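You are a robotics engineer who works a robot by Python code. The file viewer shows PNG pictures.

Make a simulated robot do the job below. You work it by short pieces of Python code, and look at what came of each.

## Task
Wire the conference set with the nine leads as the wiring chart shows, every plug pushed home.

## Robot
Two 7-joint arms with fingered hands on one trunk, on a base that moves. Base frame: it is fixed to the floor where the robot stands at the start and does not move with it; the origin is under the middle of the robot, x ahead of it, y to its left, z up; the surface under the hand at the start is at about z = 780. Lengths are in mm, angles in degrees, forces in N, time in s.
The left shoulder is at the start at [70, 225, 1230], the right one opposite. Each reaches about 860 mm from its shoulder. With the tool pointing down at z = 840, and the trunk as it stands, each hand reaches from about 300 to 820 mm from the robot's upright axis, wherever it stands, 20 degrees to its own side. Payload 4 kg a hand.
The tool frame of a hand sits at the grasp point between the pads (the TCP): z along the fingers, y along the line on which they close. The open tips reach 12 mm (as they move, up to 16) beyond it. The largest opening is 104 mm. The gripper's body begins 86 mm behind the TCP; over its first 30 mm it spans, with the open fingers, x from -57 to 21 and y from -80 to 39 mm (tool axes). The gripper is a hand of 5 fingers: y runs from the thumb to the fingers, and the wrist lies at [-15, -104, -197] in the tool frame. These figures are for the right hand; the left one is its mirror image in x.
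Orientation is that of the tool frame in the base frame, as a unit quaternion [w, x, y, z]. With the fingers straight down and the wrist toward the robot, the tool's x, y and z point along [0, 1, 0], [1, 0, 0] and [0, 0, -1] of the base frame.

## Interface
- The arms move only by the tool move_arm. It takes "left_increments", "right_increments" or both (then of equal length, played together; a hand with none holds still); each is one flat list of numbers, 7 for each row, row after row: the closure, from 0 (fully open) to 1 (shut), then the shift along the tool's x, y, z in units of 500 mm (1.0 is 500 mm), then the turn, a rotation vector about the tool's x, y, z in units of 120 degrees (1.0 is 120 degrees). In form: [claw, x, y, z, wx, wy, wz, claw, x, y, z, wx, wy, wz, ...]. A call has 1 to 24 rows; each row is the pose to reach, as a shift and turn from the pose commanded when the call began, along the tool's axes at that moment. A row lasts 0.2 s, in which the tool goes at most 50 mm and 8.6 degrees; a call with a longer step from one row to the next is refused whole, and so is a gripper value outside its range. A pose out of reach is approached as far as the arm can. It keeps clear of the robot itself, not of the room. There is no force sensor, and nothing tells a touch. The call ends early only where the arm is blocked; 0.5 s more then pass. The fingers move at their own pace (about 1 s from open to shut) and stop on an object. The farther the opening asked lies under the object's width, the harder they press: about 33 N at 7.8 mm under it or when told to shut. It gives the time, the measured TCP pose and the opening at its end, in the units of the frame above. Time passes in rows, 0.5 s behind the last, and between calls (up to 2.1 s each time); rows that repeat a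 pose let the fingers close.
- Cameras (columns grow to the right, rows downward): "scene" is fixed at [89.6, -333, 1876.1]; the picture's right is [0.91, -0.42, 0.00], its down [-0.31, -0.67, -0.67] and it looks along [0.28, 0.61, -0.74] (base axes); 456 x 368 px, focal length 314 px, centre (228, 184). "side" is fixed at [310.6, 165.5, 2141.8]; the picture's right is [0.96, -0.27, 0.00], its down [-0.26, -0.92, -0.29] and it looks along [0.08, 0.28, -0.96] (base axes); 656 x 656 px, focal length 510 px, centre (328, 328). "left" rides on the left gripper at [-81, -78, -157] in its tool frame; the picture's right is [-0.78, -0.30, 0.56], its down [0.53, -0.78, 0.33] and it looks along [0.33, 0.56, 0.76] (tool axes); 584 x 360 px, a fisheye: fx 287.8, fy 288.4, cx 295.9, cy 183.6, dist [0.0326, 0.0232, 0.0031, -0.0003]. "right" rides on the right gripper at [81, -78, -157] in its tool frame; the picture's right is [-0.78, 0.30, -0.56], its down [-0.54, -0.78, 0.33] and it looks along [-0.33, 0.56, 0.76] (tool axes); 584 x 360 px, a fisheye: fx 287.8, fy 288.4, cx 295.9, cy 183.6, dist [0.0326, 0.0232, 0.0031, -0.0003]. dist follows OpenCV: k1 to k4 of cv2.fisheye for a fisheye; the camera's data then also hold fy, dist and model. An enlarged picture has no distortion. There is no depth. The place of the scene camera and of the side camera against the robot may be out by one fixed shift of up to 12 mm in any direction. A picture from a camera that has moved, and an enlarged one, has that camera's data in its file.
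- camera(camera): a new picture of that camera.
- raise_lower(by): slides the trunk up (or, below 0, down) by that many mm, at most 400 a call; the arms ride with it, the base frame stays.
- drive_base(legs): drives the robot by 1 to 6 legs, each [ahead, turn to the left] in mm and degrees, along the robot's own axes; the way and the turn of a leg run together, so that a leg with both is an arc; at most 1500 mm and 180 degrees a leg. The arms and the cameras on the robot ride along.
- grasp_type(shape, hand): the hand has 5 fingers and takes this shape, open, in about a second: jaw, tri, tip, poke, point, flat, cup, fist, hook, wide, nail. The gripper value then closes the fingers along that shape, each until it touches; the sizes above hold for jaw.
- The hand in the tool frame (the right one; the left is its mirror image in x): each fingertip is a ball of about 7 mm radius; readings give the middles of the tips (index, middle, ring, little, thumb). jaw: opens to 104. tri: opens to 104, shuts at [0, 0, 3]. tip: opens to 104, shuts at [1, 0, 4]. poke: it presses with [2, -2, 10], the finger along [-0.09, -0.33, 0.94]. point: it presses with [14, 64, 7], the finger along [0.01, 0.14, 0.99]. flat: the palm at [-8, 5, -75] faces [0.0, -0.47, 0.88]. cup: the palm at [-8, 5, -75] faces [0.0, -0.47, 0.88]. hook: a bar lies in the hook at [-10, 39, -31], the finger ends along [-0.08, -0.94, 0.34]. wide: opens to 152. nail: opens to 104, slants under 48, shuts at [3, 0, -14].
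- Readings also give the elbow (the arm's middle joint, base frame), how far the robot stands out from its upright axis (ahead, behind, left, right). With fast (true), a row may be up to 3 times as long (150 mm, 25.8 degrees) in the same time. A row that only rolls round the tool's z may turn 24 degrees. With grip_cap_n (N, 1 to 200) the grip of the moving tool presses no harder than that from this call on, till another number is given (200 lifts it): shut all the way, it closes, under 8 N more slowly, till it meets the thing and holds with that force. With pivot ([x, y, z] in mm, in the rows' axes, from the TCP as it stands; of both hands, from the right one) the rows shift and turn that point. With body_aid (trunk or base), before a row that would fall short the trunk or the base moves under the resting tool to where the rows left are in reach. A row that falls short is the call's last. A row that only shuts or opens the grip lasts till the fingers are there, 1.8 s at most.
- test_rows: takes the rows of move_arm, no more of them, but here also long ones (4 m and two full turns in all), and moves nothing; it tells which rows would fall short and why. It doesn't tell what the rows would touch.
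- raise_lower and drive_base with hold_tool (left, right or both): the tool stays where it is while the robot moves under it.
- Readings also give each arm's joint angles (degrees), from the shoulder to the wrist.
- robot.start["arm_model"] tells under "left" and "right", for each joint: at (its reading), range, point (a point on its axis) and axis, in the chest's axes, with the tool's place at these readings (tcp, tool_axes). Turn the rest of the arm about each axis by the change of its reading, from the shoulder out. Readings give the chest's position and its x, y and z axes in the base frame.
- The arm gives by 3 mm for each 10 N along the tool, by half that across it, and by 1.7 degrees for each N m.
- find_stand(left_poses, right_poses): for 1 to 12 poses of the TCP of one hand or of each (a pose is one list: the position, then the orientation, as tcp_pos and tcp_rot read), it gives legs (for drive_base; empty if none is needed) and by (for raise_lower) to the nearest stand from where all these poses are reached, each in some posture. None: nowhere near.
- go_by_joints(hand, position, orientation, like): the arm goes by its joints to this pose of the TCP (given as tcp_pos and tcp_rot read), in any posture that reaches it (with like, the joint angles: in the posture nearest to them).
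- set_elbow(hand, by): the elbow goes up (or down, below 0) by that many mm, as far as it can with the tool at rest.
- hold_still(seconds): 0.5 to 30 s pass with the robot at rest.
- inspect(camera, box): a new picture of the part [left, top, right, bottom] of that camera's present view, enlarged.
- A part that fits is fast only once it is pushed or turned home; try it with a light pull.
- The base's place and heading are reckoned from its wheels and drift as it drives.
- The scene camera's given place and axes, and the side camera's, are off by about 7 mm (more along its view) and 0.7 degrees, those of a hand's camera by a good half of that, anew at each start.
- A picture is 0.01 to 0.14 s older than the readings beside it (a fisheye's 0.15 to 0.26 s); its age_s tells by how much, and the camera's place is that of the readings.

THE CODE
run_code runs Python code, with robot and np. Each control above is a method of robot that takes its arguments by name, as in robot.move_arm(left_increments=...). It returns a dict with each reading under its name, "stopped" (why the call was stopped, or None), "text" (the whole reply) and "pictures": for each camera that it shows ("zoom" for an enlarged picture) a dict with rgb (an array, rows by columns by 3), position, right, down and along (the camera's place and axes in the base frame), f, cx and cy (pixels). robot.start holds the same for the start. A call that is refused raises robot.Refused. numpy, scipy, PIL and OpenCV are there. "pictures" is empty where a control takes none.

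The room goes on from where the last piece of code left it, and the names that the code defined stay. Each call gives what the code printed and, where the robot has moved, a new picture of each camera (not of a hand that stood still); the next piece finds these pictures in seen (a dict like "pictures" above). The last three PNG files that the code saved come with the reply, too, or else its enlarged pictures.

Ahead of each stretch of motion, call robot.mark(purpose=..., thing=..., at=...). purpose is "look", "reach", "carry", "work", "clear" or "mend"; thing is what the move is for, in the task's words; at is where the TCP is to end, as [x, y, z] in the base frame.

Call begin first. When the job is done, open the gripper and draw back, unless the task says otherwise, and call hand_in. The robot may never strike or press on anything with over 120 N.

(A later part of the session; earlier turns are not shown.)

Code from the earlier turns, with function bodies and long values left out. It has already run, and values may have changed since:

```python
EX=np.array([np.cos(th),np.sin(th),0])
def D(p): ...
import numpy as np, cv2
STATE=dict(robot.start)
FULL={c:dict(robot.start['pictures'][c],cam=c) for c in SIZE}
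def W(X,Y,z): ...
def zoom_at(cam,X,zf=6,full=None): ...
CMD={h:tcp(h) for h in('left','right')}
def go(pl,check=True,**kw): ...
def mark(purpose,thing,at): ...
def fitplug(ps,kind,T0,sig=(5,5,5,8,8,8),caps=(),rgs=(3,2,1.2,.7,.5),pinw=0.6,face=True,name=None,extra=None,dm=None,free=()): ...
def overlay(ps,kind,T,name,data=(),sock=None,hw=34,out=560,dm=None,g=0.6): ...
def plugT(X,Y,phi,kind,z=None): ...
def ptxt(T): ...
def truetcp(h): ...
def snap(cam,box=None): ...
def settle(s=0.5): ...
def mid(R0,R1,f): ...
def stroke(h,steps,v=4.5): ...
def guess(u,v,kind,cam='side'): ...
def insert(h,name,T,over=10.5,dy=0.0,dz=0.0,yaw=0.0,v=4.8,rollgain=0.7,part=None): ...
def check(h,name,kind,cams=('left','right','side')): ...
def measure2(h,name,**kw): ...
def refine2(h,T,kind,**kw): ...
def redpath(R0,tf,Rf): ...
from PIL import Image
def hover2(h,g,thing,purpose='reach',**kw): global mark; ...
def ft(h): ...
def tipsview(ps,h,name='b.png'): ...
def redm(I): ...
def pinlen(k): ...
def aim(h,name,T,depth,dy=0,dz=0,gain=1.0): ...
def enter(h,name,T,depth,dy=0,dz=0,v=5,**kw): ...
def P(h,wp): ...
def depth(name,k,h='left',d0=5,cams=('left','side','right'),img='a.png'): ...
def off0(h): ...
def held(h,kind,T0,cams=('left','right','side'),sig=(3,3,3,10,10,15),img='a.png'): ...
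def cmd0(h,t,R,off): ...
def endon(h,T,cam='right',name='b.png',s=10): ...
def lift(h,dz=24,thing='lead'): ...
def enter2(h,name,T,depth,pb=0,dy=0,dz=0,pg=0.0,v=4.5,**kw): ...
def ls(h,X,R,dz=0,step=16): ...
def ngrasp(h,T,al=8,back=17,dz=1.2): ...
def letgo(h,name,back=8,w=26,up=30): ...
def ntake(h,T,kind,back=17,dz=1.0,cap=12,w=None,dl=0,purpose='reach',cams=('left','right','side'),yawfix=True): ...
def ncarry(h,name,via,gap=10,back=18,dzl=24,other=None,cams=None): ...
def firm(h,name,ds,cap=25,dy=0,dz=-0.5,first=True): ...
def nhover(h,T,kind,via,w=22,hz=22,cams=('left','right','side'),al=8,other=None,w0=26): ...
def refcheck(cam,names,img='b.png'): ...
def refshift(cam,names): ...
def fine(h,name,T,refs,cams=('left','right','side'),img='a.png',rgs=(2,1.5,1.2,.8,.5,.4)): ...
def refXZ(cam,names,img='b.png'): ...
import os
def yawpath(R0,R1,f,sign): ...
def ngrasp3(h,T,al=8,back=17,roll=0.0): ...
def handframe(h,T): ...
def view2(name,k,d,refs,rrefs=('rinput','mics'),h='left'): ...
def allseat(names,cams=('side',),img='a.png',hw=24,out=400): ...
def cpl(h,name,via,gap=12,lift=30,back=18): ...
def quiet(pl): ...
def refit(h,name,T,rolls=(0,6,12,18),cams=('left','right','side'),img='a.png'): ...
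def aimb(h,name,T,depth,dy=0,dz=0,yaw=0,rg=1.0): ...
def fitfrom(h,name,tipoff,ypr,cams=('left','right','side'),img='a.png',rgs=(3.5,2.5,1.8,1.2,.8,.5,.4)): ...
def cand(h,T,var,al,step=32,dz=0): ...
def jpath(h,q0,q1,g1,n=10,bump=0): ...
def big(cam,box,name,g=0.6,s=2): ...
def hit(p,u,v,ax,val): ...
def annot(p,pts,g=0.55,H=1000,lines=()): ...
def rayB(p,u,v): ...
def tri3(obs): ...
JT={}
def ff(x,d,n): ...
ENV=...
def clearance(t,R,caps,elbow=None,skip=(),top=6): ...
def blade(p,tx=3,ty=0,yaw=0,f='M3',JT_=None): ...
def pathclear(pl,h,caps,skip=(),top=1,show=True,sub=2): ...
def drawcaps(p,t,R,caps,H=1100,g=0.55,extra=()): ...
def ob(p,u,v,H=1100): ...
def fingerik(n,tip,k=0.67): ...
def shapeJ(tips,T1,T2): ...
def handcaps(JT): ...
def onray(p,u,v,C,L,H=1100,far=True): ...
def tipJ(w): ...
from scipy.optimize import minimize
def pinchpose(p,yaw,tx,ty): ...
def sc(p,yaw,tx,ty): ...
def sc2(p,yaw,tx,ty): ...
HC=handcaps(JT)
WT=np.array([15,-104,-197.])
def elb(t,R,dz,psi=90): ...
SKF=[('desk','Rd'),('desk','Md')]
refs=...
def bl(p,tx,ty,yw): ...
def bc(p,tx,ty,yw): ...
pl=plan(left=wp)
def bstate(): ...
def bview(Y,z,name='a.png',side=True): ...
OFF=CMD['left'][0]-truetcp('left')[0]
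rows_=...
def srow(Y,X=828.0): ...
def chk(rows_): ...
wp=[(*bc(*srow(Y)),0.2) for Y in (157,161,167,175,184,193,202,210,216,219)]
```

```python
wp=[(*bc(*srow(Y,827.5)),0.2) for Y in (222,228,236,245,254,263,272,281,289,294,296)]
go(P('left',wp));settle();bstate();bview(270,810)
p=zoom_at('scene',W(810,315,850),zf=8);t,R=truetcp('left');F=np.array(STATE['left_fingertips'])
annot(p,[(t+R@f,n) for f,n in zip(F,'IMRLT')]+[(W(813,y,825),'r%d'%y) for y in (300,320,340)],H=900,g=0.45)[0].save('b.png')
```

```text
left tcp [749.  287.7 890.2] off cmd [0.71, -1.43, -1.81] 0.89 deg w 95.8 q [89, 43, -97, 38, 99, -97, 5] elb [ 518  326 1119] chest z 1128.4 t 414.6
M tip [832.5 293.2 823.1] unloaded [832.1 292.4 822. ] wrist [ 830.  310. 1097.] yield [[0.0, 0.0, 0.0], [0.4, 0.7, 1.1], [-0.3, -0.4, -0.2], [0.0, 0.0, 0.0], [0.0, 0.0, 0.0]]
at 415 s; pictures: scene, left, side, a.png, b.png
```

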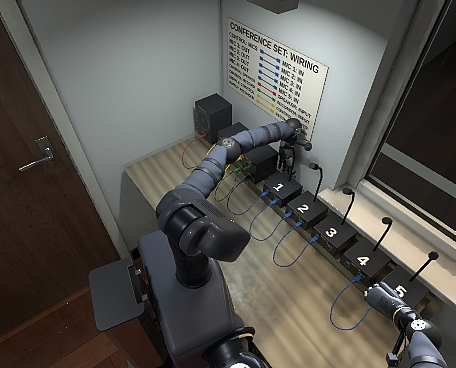

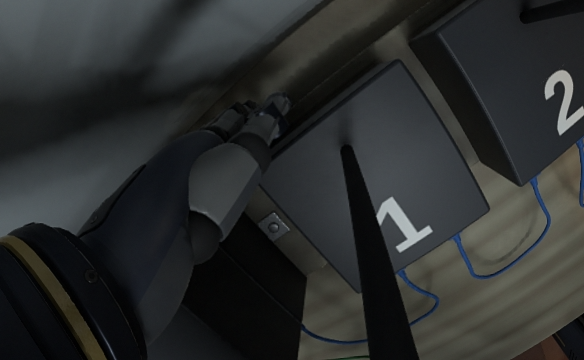

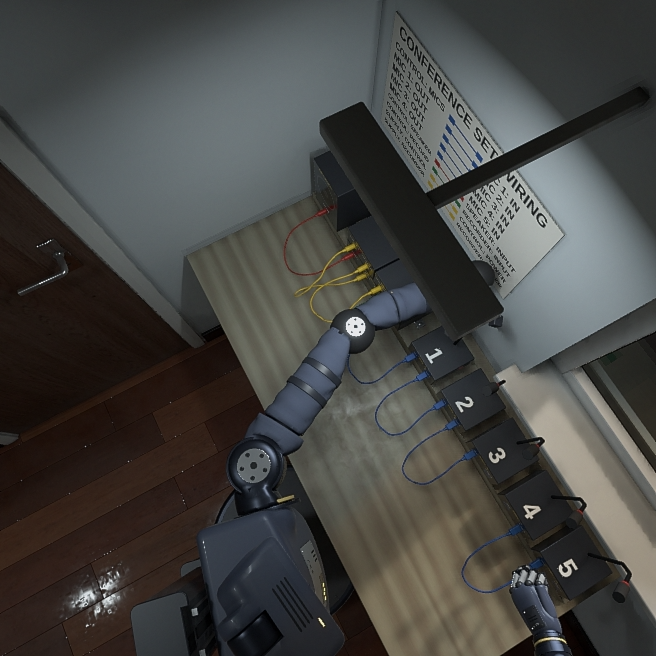

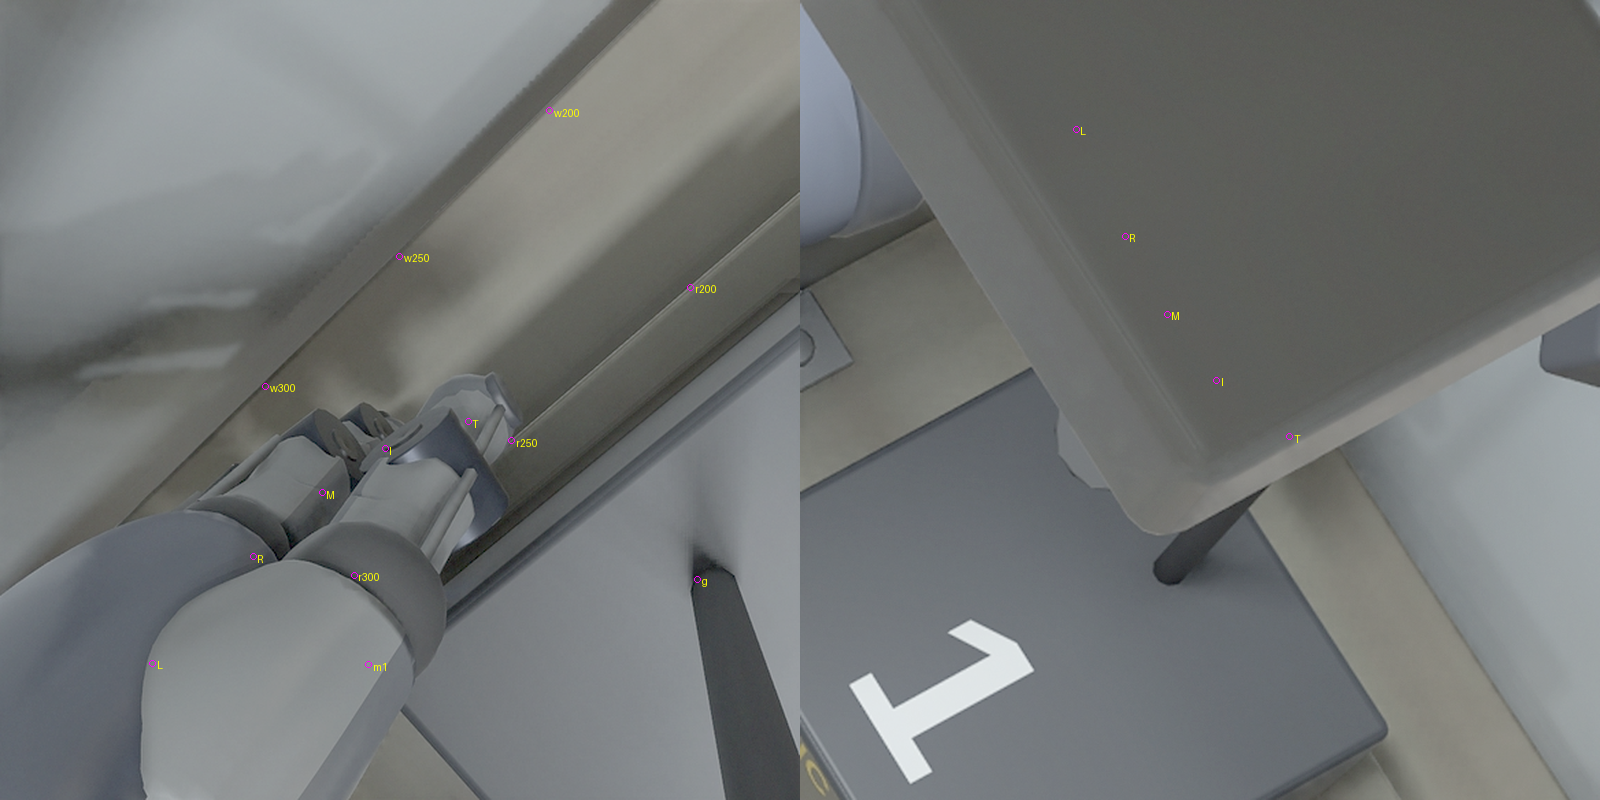

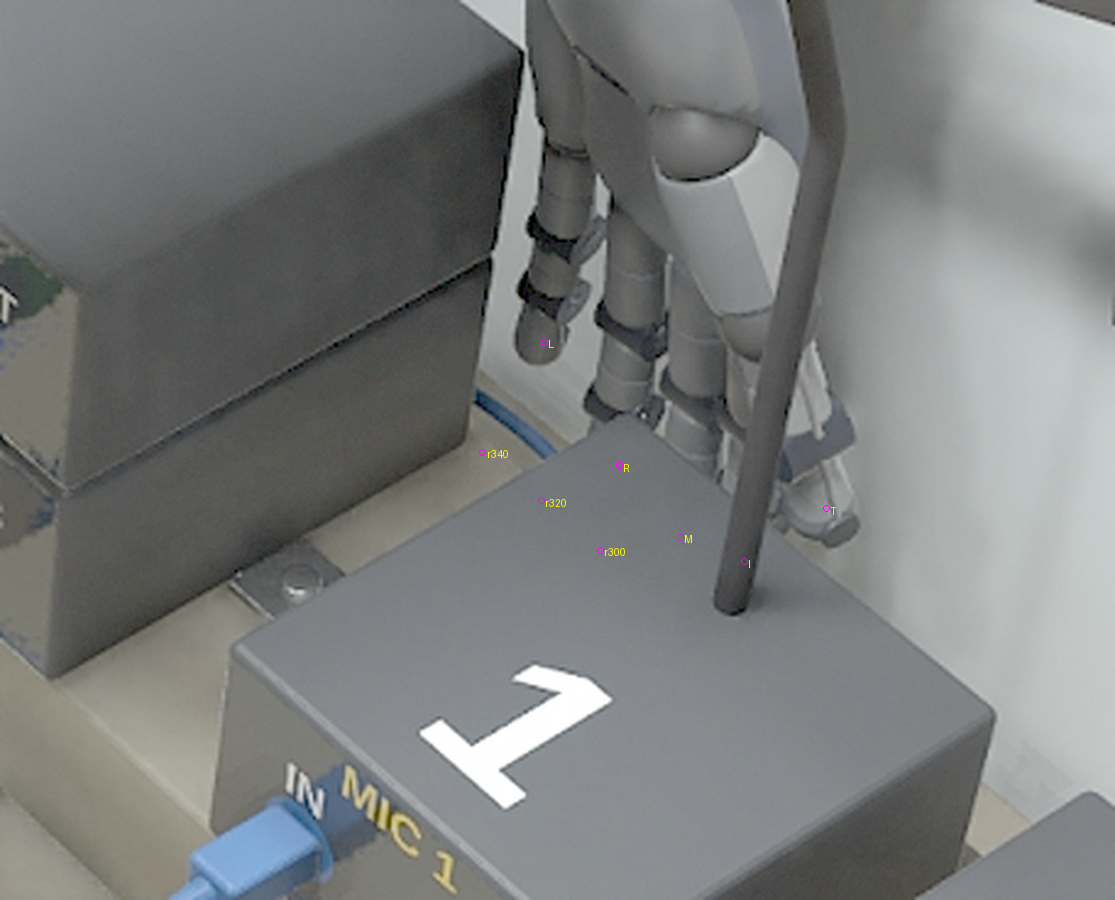

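```python
s=900/p['rgb'].shape[0]
print([hit(p,(u+.5)/s-.5,(v+.5)/s-.5,0,820.5).round(1) for u,v in [(476,398),(515,422),(553,455)]])
print('riser edge',[hit(p,(u+.5)/s-.5,(v+.5)/s-.5,2,825).round(1) for u,v in [(475,425),(520,468)]],'stack foot',hit(p,(467.5)/s-.5,(440.5)/s-.5,2,825).round(1),'mic corner',hit(p,(628.5)/s-.5,(414.5)/s-.5,2,887).round(1))
rows_=[((827.2,299.5,822.2),-0.4,1,-1.5),((826,304,823.4),-0.8,0,-1.5),((823.5,307.5,825.4),-1.4,-1,-1.5),((820.5,310,828.3),-2.2,-2,-1.5),((818,311,831.3),-2.9,-2.5,-1.5),((816.3,311,833.8),-3.4,-2.5,-1.5),((816,311,834.3),-3.5,-2.5,-1.5)]
chk(rows_)
```

```text
[array([820.5, 351.1, 829.6]), array([820.5, 338. , 832.1]), array([820.5, 324.9, 831.6])]
riser edge [array([817.7, 347.7, 825. ]), array([816.4, 330.7, 825. ])] stack foot [812.8 345.1 825. ] mic corner [799.8 288.2 887. ]
[827.2 299.5 822.2] 619 [(1.3, 'stack', 'palL'), (9.2, 'riser', 'Id'), (9.3, 'chart', 'fore')]
[826.  304.  823.4] 620 [(0.8, 'stack', 'palL'), (8.5, 'chart', 'fore'), (8.8, 'riser', 'Id')]
[823.5 307.5 825.4] 620 [(-0.1, 'stack', 'palL'), (7.5, 'mic1', 'Td'), (8.2, 'chart', 'fore')]
[820.5 310.  828.3] 620 [(-1.0, 'stack', 'palL'), (5.3, 'mic1', 'Td'), (7.3, 'chart', 'fore')]
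[818.  311.  831.3] 621 [(-1.5, 'stack', 'palL'), (3.4, 'mic1', 'Td'), (6.5, 'chart', 'fore')]
[816.3 311.  833.8] 621 [(-1.0, 'stack', 'palL'), (2.2, 'mic1', 'Td'), (5.8, 'chart', 'fore')]
[816.  311.  834.3] 621 [(-0.8, 'stack', 'palL'), (2.1, 'mic1', 'Td'), (5.6, 'chart', 'fore')]
at 415 s; pictures: none, as the robot has not moved
```

```python
qa=zoom_at('left',W(747,330,828),zf=6);qb=zoom_at('side',W(747,330,828),zf=12);qc=zoom_at('scene',W(747,330,828),zf=12)
ims=[annot(q,[(W(747,330,z),str(z)) for z in (825,830,835)],H=700,g=0.5)[0] for q in (qa,qb,qc)]
Image.fromarray(np.hstack([np.asarray(i) for i in ims])).save('a.png');print([i.size for i in ims])
```

```text
[(700, 700), (700, 700), (867, 700)]
at 415 s; pictures: none, as the robot has not moved
```

View a.png

```text
The path a.png is not an absolute path, it should start with `/`. Maybe you meant /a.png?
```

```python
Image.fromarray(np.hstack([np.asarray(i) for i in ims])).resize((1700,525),Image.LANCZOS).save('b.png');print(os.getcwd())
```

```text
/workdir/runs/start0
at 415 s; pictures: b.png
```

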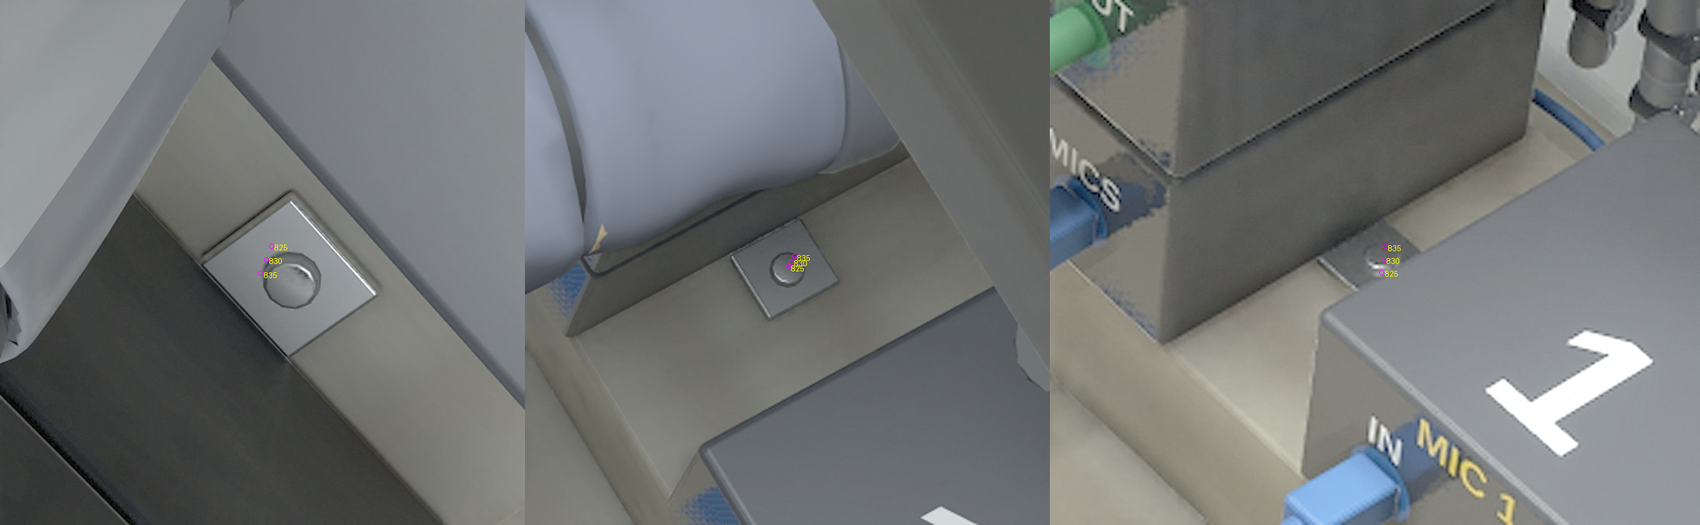

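```python
def o3(q,u,v,x0): 
    s=525/q['rgb'].shape[0];return (q,(u-x0+.5)/s-.5,(v+.5)/s-.5)
for nm,obs in (('screw',[o3(qb,787,269,525),o3(qc,1381,259,1050)]),('front foot',[o3(qb,567,336,525),o3(qc,1163,344,1050)]),('bracket corner',[o3(qb,731,257,525),o3(qc,1321,258,1050)]),('screw L',[o3(qa,292,280,0),o3(qc,1381,259,1050)]),('mic top corner',[o3(qb,705,447,525),o3(qc,1323,315,1050)])):
    X,e=tri3(obs);print(nm,D(X).round(1),round(e,2))
print('front foot by X=678.7: side',hit(*o3(qb,567,336,525),0,678.7).round(1),'scene',hit(*o3(qc,1163,344,1050),0,678.7).round(1))
print('seam',hit(*o3(qc,1175,177,1050),0,678.7).round(1))
```

```text
screw [743.7 327.8 834. ] 0.05
front foot [680.3 341.1 830.7] 0.19
bracket corner [732.3 338.6 832.4] 0.16
screw L [742.7 326.6 835.3] 0.27
mic top corner [681.3 286.1 888.7] 0.21
front foot by X=678.7: side [678.7 340.2 836.3] scene [678.7 339.2 833.5]
seam [678.7 340.3 894.5]
at 415 s; pictures: none, as the robot has not moved
```

```python
ENV['riser']=([666,-390,0],[812.7,830,830.5]);ENV['mic1']=([678,172,0],[798.5,284,890]);ENV['mic2']=([678,32,0],[798.5,144,890]);ENV['stack']=([678,338.5,0],[808.5,620,950.5])
rows_=[((827.3,299,823),-0.4,0.5,-2),((827,303,825),-0.6,-0.7,-2.5),((826.3,306.5,827),-0.9,-1.8,-3),((824.3,309,829.6),-1.4,-2.8,-3),((821.3,310,833),-2.2,-3.5,-3),((818.3,310,836.6),-3.0,-3.8,-3),((816.3,310,839.3),-3.5,-3.8,-3),((816,310,839.8),-3.6,-3.8,-3)]
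chk(rows_)
wp=[(*bc(*r_),0.2) for r_ in rows_]
print(quiet(P('left',wp)))
mark('work','blue lead behind the riser',wp[-1][0])
go(P('left',wp));settle();bstate();bview(300,830)
p=zoom_at('scene',W(810,315,850),zf=8);t,R=truetcp('left');F=np.array(STATE['left_fingertips'])
annot(p,[(t+R@f,n) for f,n in zip(F,'IMRLT')]+[(W(813,y,830.5),'r%d'%y) for y in (300,320,340)],H=900,g=0.45)[0].save('b.png')
```

```text
[827.3 299.  823. ] 619 [(-0.1, 'stack', 'palL'), (7.0, 'riser', 'Id'), (9.1, 'chart', 'fore')]
[827 303 825] 619 [(0.5, 'stack', 'palL'), (7.2, 'riser', 'Id'), (8.4, 'chart', 'fore')]
[826.3 306.5 827. ] 619 [(1.2, 'stack', 'palL'), (7.3, 'riser', 'Id'), (7.7, 'chart', 'fore')]
[824.3 309.  829.6] 619 [(0.6, 'stack', 'palL'), (7.2, 'riser', 'Id'), (7.3, 'chart', 'fore')]
[821.3 310.  833. ] 619 [(-0.3, 'stack', 'palL'), (5.2, 'mic1', 'Td'), (6.4, 'chart', 'fore')]
[818.3 310.  836.6] 620 [(0.1, 'stack', 'palL'), (2.9, 'mic1', 'Td'), (5.6, 'chart', 'fore')]
[816.3 310.  839.3] 620 [(1.2, 'stack', 'palL'), (1.7, 'mic1', 'Td'), (5.2, 'chart', 'fore')]
[816.  310.  839.8] 620 [(1.1, 'stack', 'Ld'), (1.6, 'mic1', 'Td'), (5.0, 'chart', 'fore')]
(True, '')
left tcp [743.8 296.2 915.5] off cmd [3.17, -2.16, 1.43] 2.59 deg w 95.8 q [92, 42, -99, 39, 95, -101, 6] elb [ 522  323 1135] chest z 1127.4 t 417.2
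M tip [823.9 306.1 847. ] unloaded [825.7 305.8 846.6] wrist [ 830.  294. 1122.] yield [[0.0, 0.0, 0.0], [-1.7, 0.3, 0.4], [-0.3, -0.4, -0.3], [0.0, 0.0, 0.0], [0.0, 0.0, 0.0]]
at 418 s; pictures: scene, left, side, a.png, b.png
```

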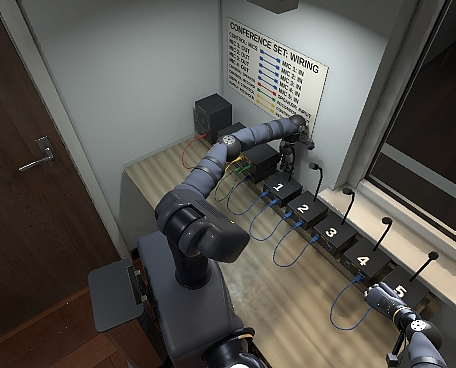

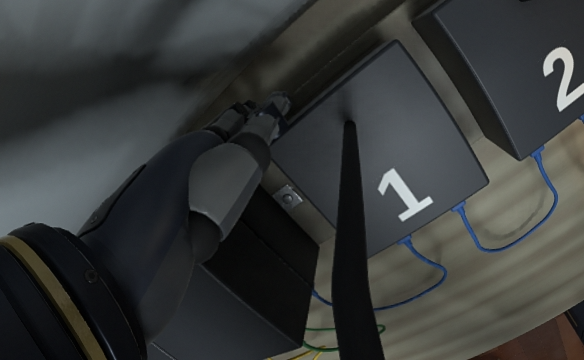

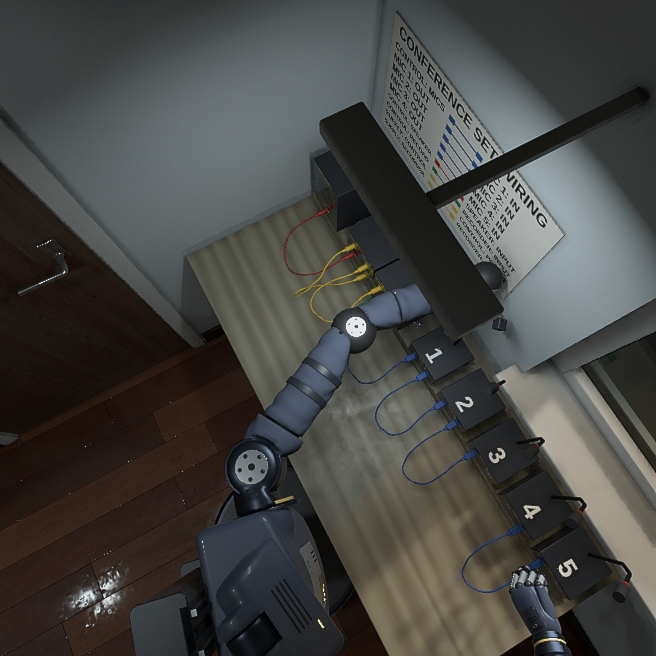

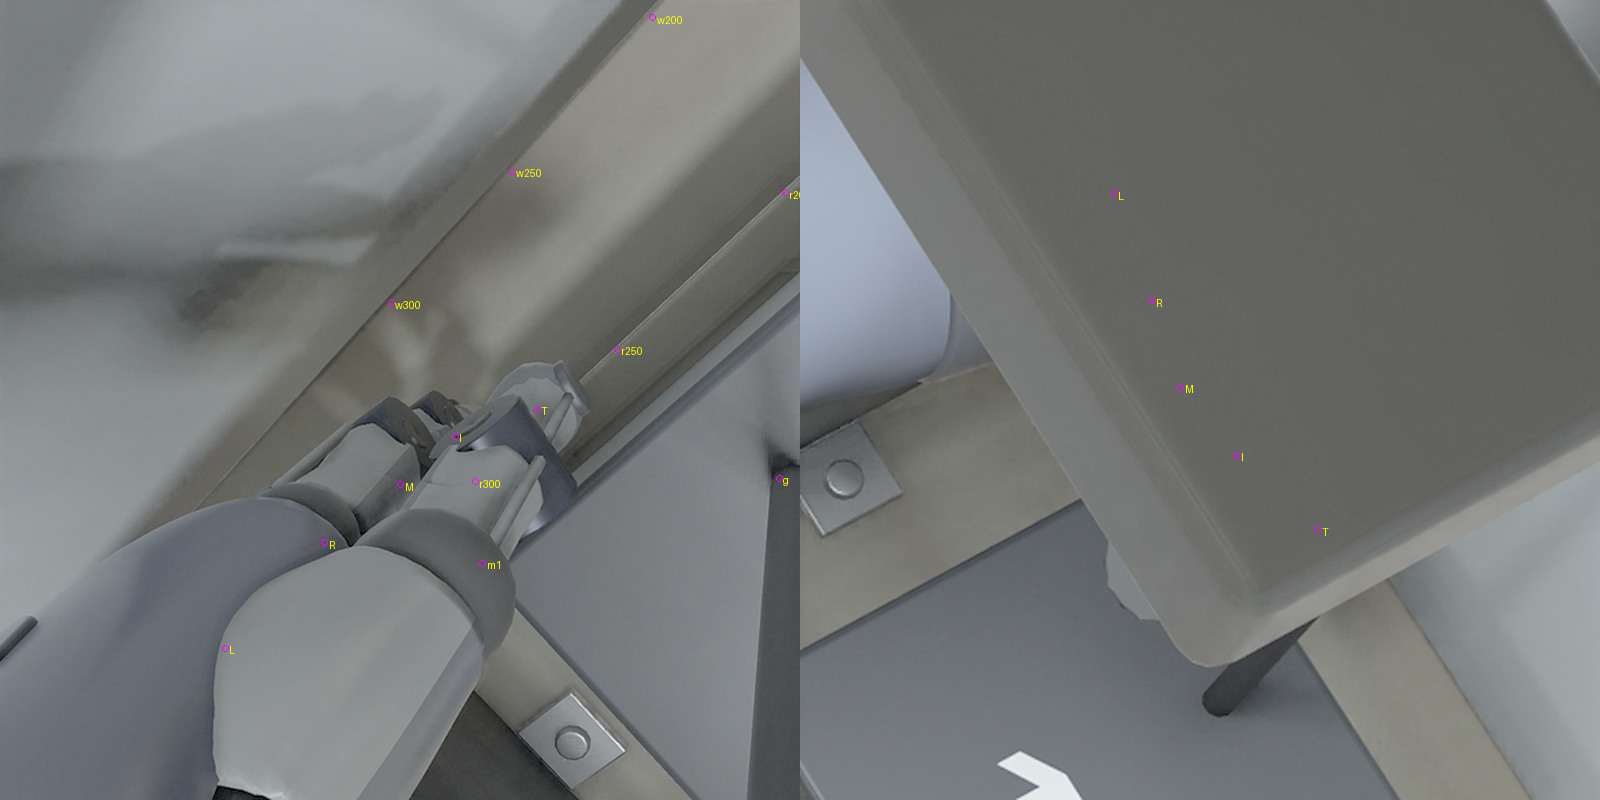

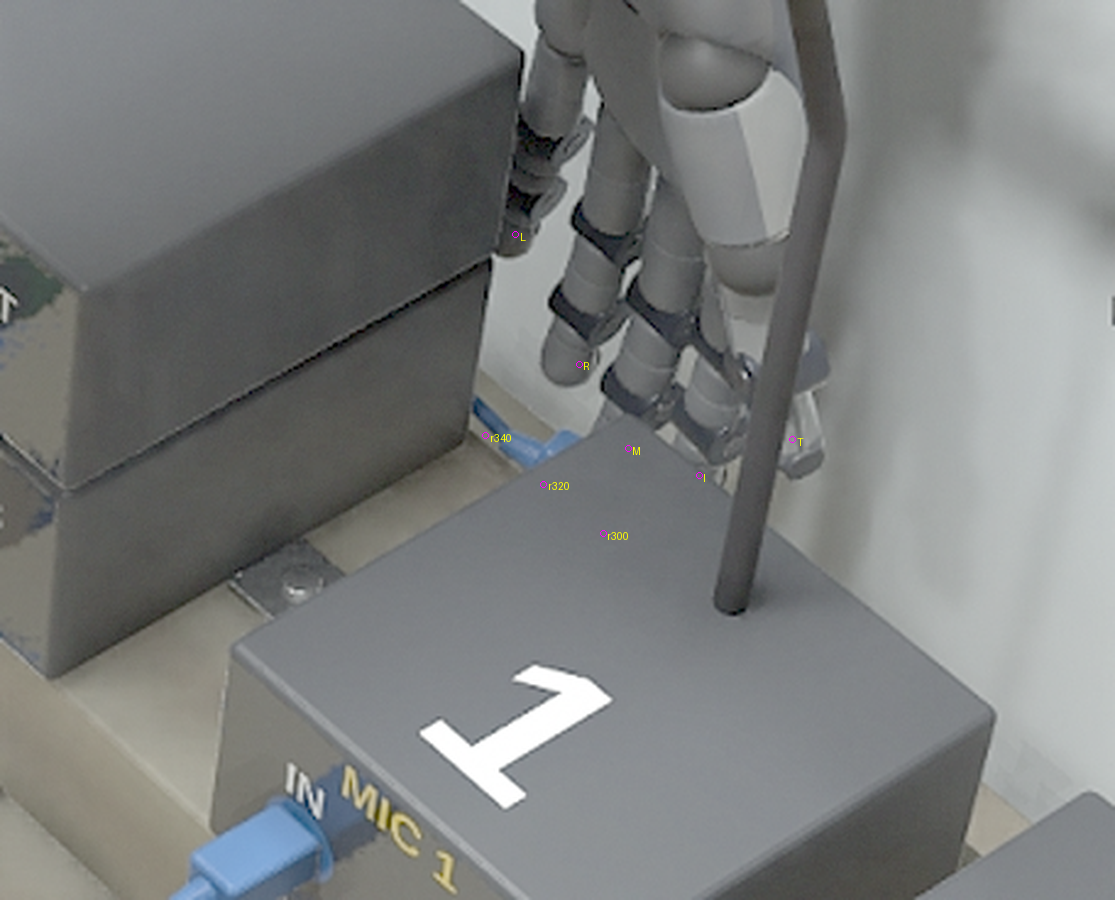

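```python
s=900/p['rgb'].shape[0]
for X in (808,812,816): print(X,[hit(p,(u+.5)/s-.5,(v+.5)/s-.5,0,X).round(1).tolist() for u,v in [(477,403),(508,443),(540,452),(570,433)]])
HCs=[c for c in HC if c[0]!='ring']+[c for c in HC if c[0]=='ring'][::2]
def scb(v,X,z,Y):
    t_,R_=blade((X,Y,z),v[0],v[1],yaw=v[2],f='M3');w=D(t_+R_@WT);L=np.linalg.norm(w-[225,180,1128]);e=np.array([520,w[1]*0.5+178,1130.])
    return min(clearance(t_,R_,HCs,elbow=e,top=1)[0][0],(630-L))
for X in (808,803,798):
  for Y in (308,314,320):
    s0=np.array([-6,-3,-12.])
    r=minimize(lambda v:-scb(v,X,847,Y),s0,method='Nelder-Mead',options=dict(initial_simplex=np.vstack([s0,s0+np.diag([2,-3,-10])]),maxfev=120))
    t_,R_=blade((X,Y,847),r.x[0],r.x[1],yaw=r.x[2],f='M3');e,q,L=elb(t_,R_,0);print(X,Y,r.x.round(1),round(L),clearance(t_,R_,HC,elbow=e,top=4))
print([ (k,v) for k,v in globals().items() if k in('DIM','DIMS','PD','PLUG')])
```

```text
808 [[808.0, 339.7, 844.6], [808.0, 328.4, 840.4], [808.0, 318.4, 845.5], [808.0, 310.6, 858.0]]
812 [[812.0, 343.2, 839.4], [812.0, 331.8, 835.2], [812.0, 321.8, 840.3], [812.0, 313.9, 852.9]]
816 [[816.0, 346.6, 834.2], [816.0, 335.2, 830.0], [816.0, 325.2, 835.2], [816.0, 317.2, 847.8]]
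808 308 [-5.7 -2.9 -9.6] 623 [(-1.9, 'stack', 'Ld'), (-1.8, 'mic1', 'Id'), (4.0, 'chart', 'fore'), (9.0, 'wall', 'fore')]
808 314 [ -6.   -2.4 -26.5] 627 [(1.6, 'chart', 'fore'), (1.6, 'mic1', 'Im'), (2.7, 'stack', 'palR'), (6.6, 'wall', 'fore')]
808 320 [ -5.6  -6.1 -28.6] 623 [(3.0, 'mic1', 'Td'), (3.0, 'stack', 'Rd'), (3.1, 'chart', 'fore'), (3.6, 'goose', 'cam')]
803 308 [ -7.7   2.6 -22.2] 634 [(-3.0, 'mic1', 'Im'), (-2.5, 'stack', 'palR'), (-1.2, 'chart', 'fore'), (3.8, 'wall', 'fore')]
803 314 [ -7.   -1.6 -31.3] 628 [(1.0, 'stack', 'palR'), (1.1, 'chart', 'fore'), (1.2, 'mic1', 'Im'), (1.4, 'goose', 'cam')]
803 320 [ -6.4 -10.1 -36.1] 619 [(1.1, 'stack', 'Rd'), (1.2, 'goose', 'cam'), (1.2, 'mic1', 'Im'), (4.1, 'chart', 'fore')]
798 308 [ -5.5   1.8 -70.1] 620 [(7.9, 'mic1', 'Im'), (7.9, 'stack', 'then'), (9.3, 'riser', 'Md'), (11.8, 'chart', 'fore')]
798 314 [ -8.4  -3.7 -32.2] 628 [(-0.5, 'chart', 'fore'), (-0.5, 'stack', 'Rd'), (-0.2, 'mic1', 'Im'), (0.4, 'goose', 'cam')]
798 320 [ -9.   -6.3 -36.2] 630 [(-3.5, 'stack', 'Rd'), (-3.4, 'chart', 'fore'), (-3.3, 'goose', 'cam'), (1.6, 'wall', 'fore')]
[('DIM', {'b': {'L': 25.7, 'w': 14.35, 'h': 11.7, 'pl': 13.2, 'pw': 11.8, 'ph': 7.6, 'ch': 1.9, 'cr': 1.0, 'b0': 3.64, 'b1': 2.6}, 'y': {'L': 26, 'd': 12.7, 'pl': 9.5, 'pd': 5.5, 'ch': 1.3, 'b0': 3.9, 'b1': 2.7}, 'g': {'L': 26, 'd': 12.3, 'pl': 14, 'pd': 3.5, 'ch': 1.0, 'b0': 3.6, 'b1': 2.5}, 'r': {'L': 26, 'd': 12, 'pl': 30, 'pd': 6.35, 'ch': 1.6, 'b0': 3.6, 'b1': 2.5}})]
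at 418 s; pictures: none, as the robot has not moved
```

```python
rows_=[((815.3,311,841.2),-3.8,-3.8,-8),((814,312.3,842.6),-4.2,-3.8,-14),((812,313.6,843.8),-4.7,-3.8,-20),((810,314.6,844.6),-5.1,-3.6,-25),((809,315,845),-5.3,-3.4,-28)]
chk(rows_)
wp=[(*bc(*r_),0.2) for r_ in rows_]
print(quiet(P('left',wp)))
go(P('left',wp));settle();bstate();bview(300,830)
def sview(name='b.png'):
    p=zoom_at('scene',W(805,322,850),zf=12);t,R=truetcp('left');F=np.array(STATE['left_fingertips'])
    annot(p,[(t+R@f,n) for f,n in zip(F,'IMRLT')]+[(W(813,y,830.5),'r%d'%y) for y in (300,320,340)],H=900,g=0.45)[0].save(name);return p
p=sview()
```

```text
[815.3 311.  841.2] 623 [(-1.7, 'mic1', 'Td'), (2.8, 'stack', 'palR'), (4.4, 'chart', 'fore')]
[814.  312.3 842.6] 624 [(-1.6, 'mic1', 'Td'), (3.3, 'chart', 'fore'), (3.4, 'stack', 'palR')]
[812.  313.6 843.8] 625 [(0.3, 'mic1', 'Td'), (2.5, 'chart', 'fore'), (4.0, 'stack', 'palR')]
[810.  314.6 844.6] 625 [(1.9, 'mic1', 'Td'), (2.3, 'chart', 'fore'), (4.1, 'stack', 'palR')]
[809 315 845] 626 [(2.1, 'chart', 'fore'), (2.8, 'mic1', 'Td'), (4.1, 'goose', 'cam')]
(True, '')
left tcp [740.  338.5 924.4] off cmd [-1.16, -1.09, 1.1] 1.24 deg w 95.8 q [94, 41, -104, 36, 94, -102, -22] elb [ 527  314 1139] chest z 1124.4 t 419.2
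M tip [804.9 315.3 851. ] unloaded [811.2 312.5 849.5] wrist [ 835.  303. 1124.] yield [[0.6, -0.1, 0.1], [-6.3, 2.8, 1.6], [-0.5, -0.2, -0.2], [0.0, 0.0, 0.0], [0.0, 0.0, 0.0]]
at 420 s; pictures: scene, left, side, a.png, b.png
```

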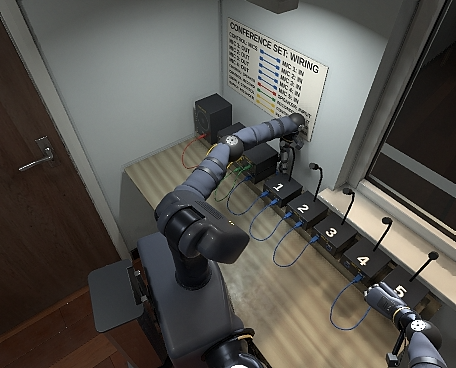

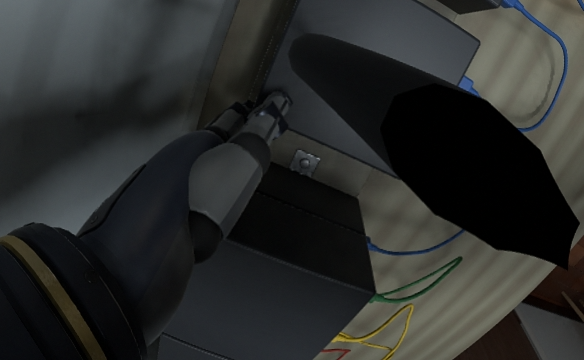

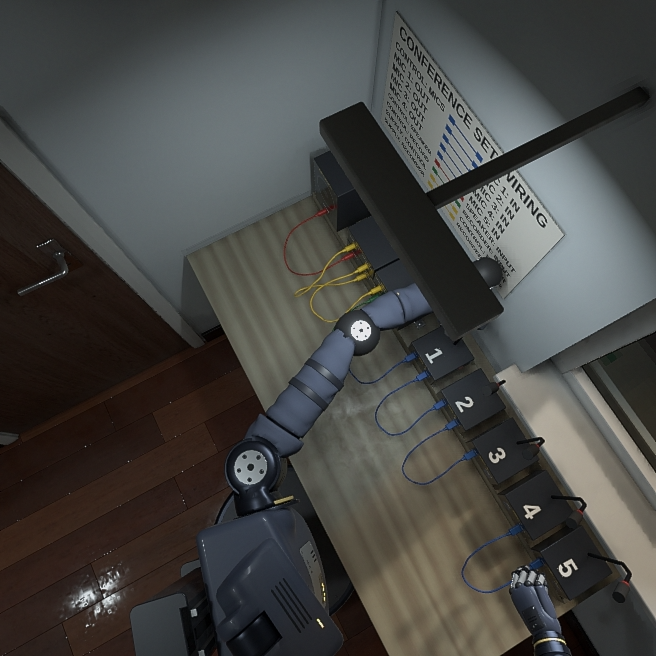

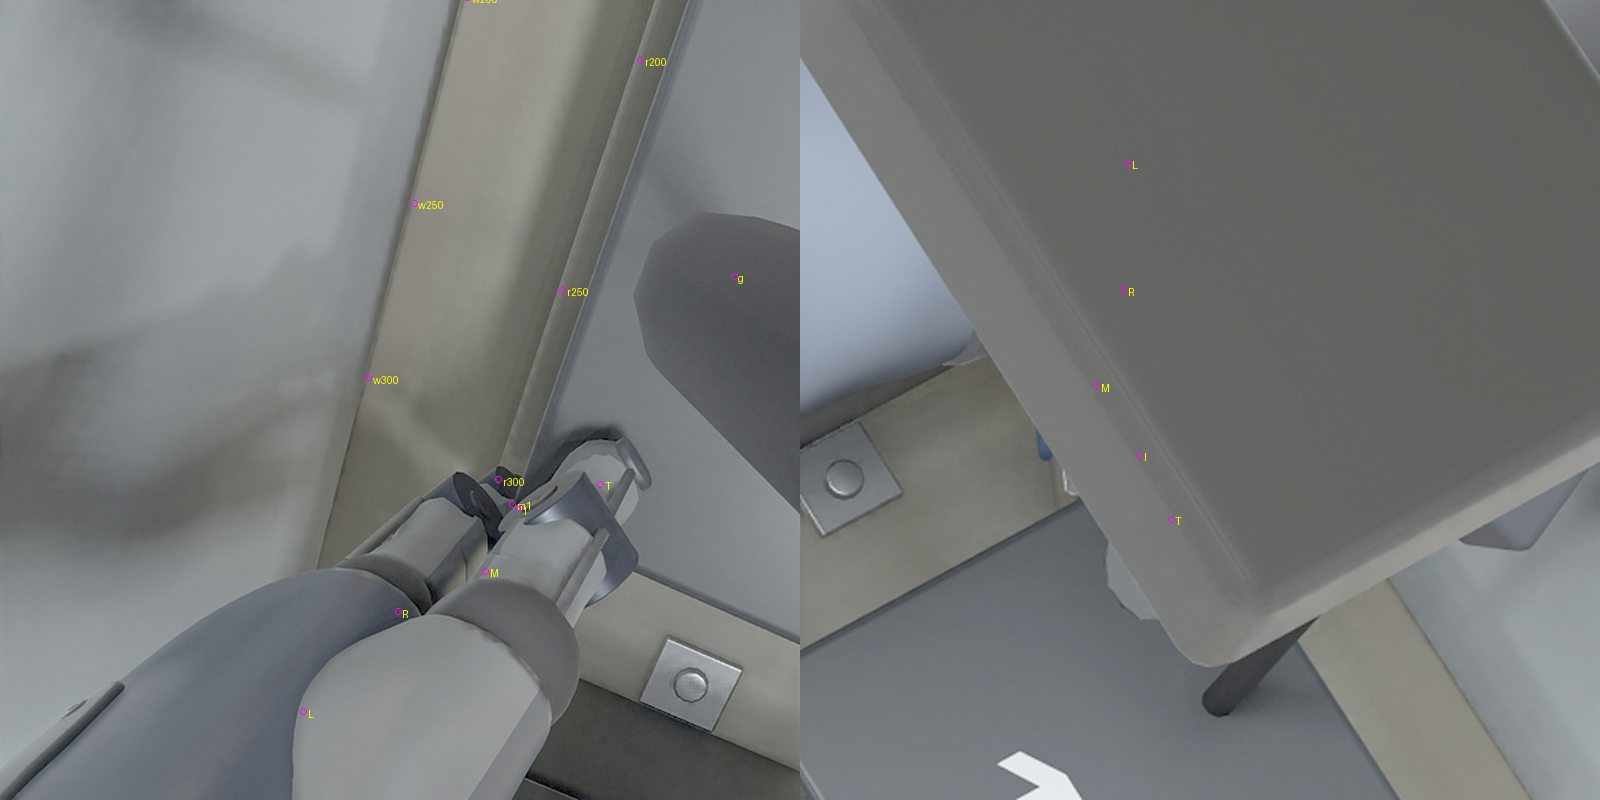

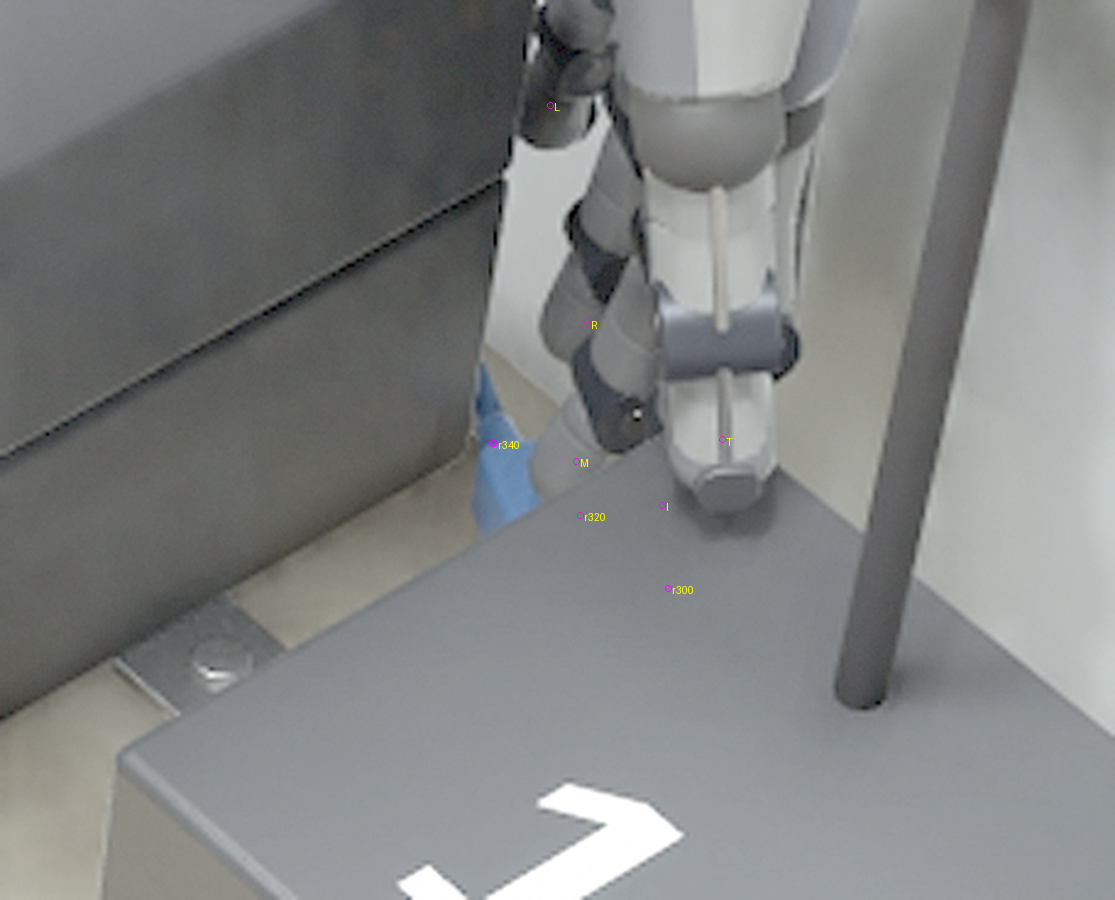

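```python
rows_=[((806.5,316,848),-5.7,-3.4,-28),((805.5,316,851),-5.9,-3.4,-28),((806,315.5,856),-5.7,-3.4,-27),((811,314,868),-4.3,-3,-24),((820,314,892),-1.5,-1,-18),((828,318,925),2,0,-12),((832,322,960),4.5,0,-9),((833,324,978),5.5,0,-8),((833,324,982),5.6,0,-8)]
chk(rows_)
wp=[(*bc(*r_),0.2) for r_ in rows_]
ok=quiet(P('left',wp));print(ok)
mark('clear','blue lead behind the riser',wp[-1][0])
if ok[0]: go(P('left',wp));settle();bstate()
for c in ('left','side','scene'): FULL[c]=snap(c)
ims=[annot(zoom_at('left',W(803,312,836),zf=4),[(W(812.7,y,830.5),'r%d'%y) for y in (280,300,320,340)],H=800,g=0.45)[0],annot(zoom_at('scene',W(805,322,850),zf=12),[],H=800,g=0.45)[0]]
Image.fromarray(np.hstack([np.asarray(i) for i in ims])).save('a.png')
```

```text
[806.5 316.  848. ] 626 [(2.7, 'chart', 'fore'), (2.7, 'mic1', 'Im'), (3.2, 'stack', 'palR')]
[805.5 316.  851. ] 626 [(2.4, 'mic1', 'Im'), (2.5, 'stack', 'Rd'), (2.8, 'chart', 'fore')]
[806.  315.5 856. ] 625 [(2.2, 'mic1', 'Im'), (2.7, 'stack', 'Rd'), (3.3, 'chart', 'fore')]
[811 314 868] 624 [(3.8, 'mic1', 'Id'), (5.2, 'chart', 'fore'), (6.5, 'stack', 'Rd')]
[820 314 892] 622 [(10.0, 'chart', 'fore'), (11.9, 'stack', 'Rm'), (15.0, 'wall', 'fore')]
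[828 318 925] 619 [(15.8, 'stack', 'Rm'), (19.2, 'chart', 'fore'), (24.2, 'wall', 'fore')]
[832 322 960] 617 [(24.2, 'stack', 'Md'), (27.5, 'chart', 'fore'), (32.5, 'wall', 'fore')]
[833 324 978] 617 [(31.3, 'chart', 'fore'), (33.3, 'stack', 'Md'), (36.3, 'wall', 'fore')]
[833 324 982] 617 [(31.8, 'chart', 'fore'), (36.1, 'stack', 'Md'), (36.8, 'wall', 'fore')]
(True, '')
left tcp [ 742.6  325.4 1041.3] off cmd [-4.01, 1.29, -1.97] 0.17 deg w 0.1 q [106, 46, -98, 41, 94, -108, -1] elb [ 503  347 1195] chest z 1129.8 t 421.9
M tip [832.7 324.9 981. ] unloaded [831.8 324.5 980.5] wrist [ 806.  329. 1255.] yield [[-0.3, -1.1, -1.6], [1.0, 0.4, 0.5], [-0.3, -0.4, -0.3], [0.0, 0.0, 0.0], [0.0, 0.0, 0.0]]
at 422 s; pictures: scene, left, side, a.png
```

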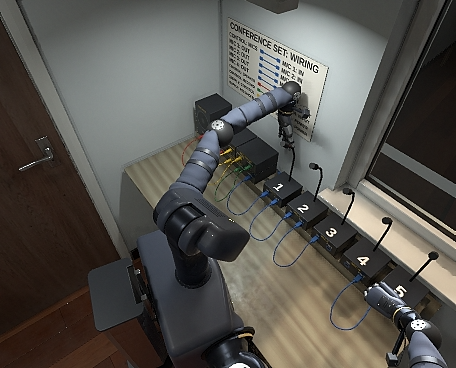

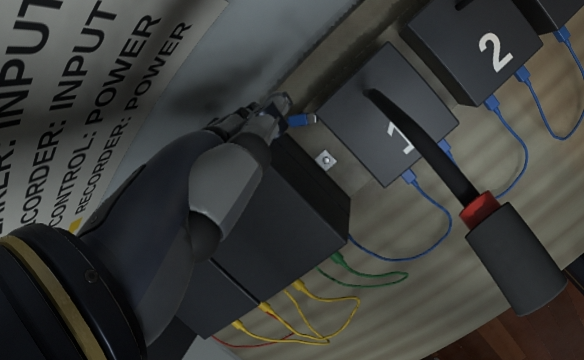

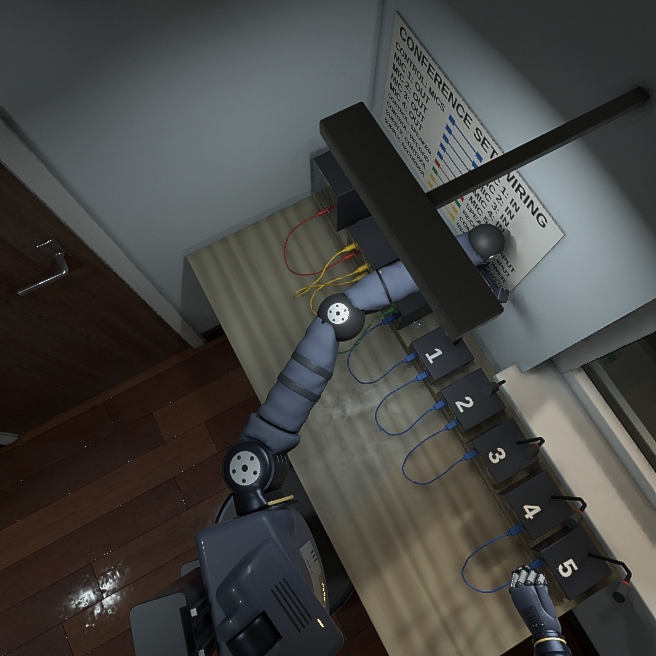

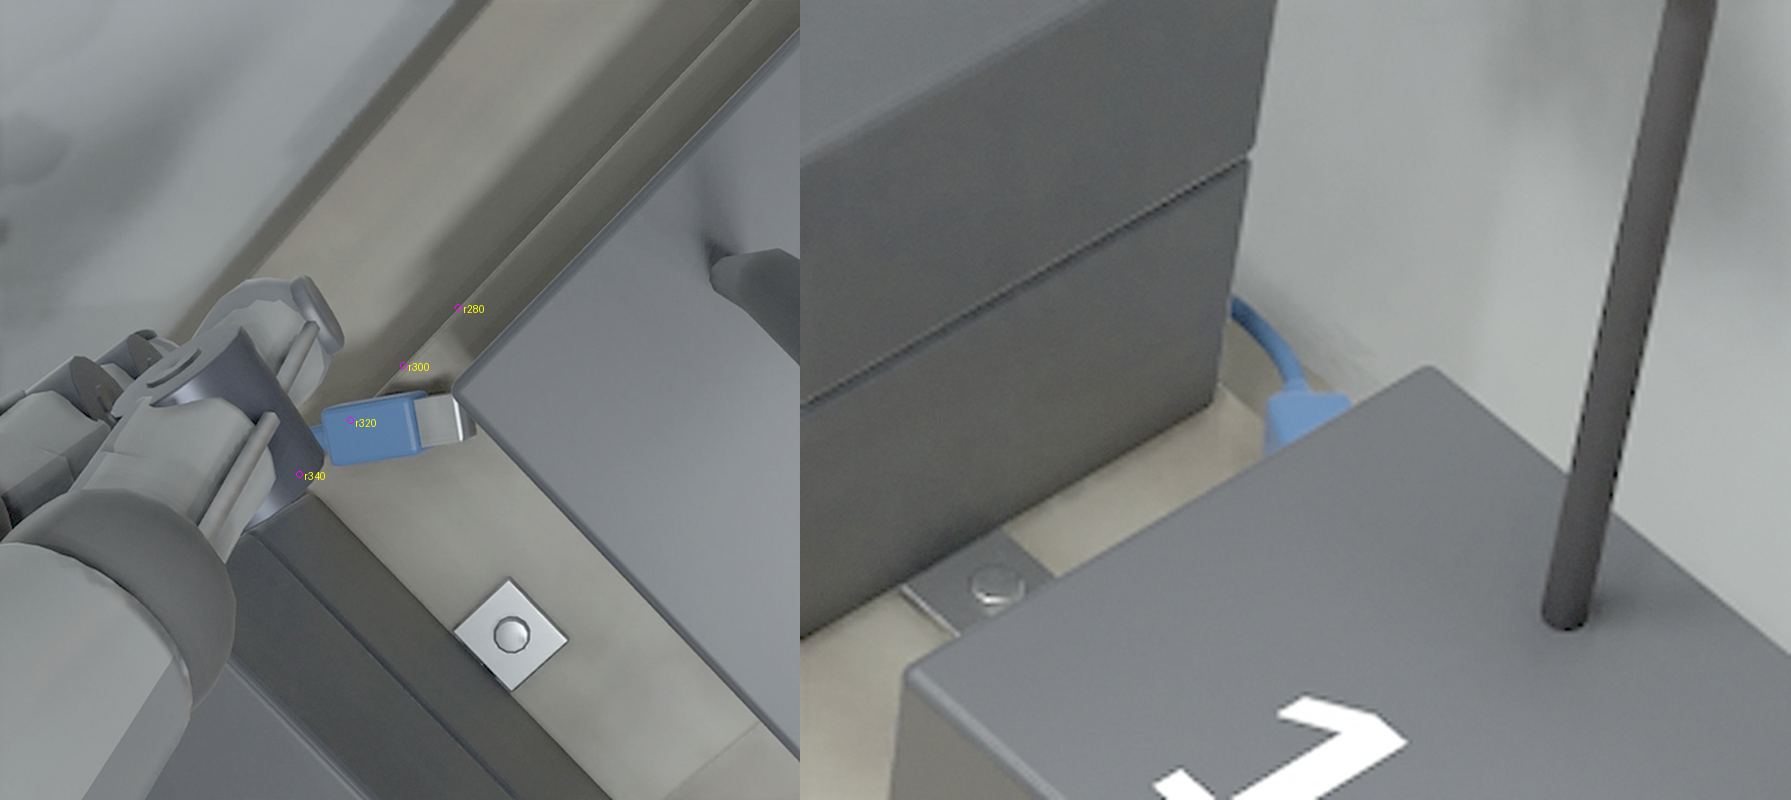

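```python
T0=plugT(807,313,-130,'b',z=837)
ps=[zoom_at('left',T0[0]),zoom_at('scene',T0[0])];ps[0]['sn']=0.5;ps[1]['sn']=0.2
T5,sd,info=fitplug(ps[:1],'b',T0,sig=(6,6,1,10,8,8),face=False,caps=[],rgs=(6,4,3,2,1.2,.7,.5));print(ptxt(T5),sd,info,'centre',D(T5[0]-T5[1][:,0]*13))
overlay(ps,'b',T5,'a.png',out=800)
```

```text
shoulder [798.37, 305.31, 837.06] yaw/pitch/roll [-124.8, 12.2, 0.9] [0.5 0.5 1.  0.8 1.2 0.3] [('left', 153, 0.07)] centre [805.6 315.8 834.3]
at 422 s; pictures: a.png
```

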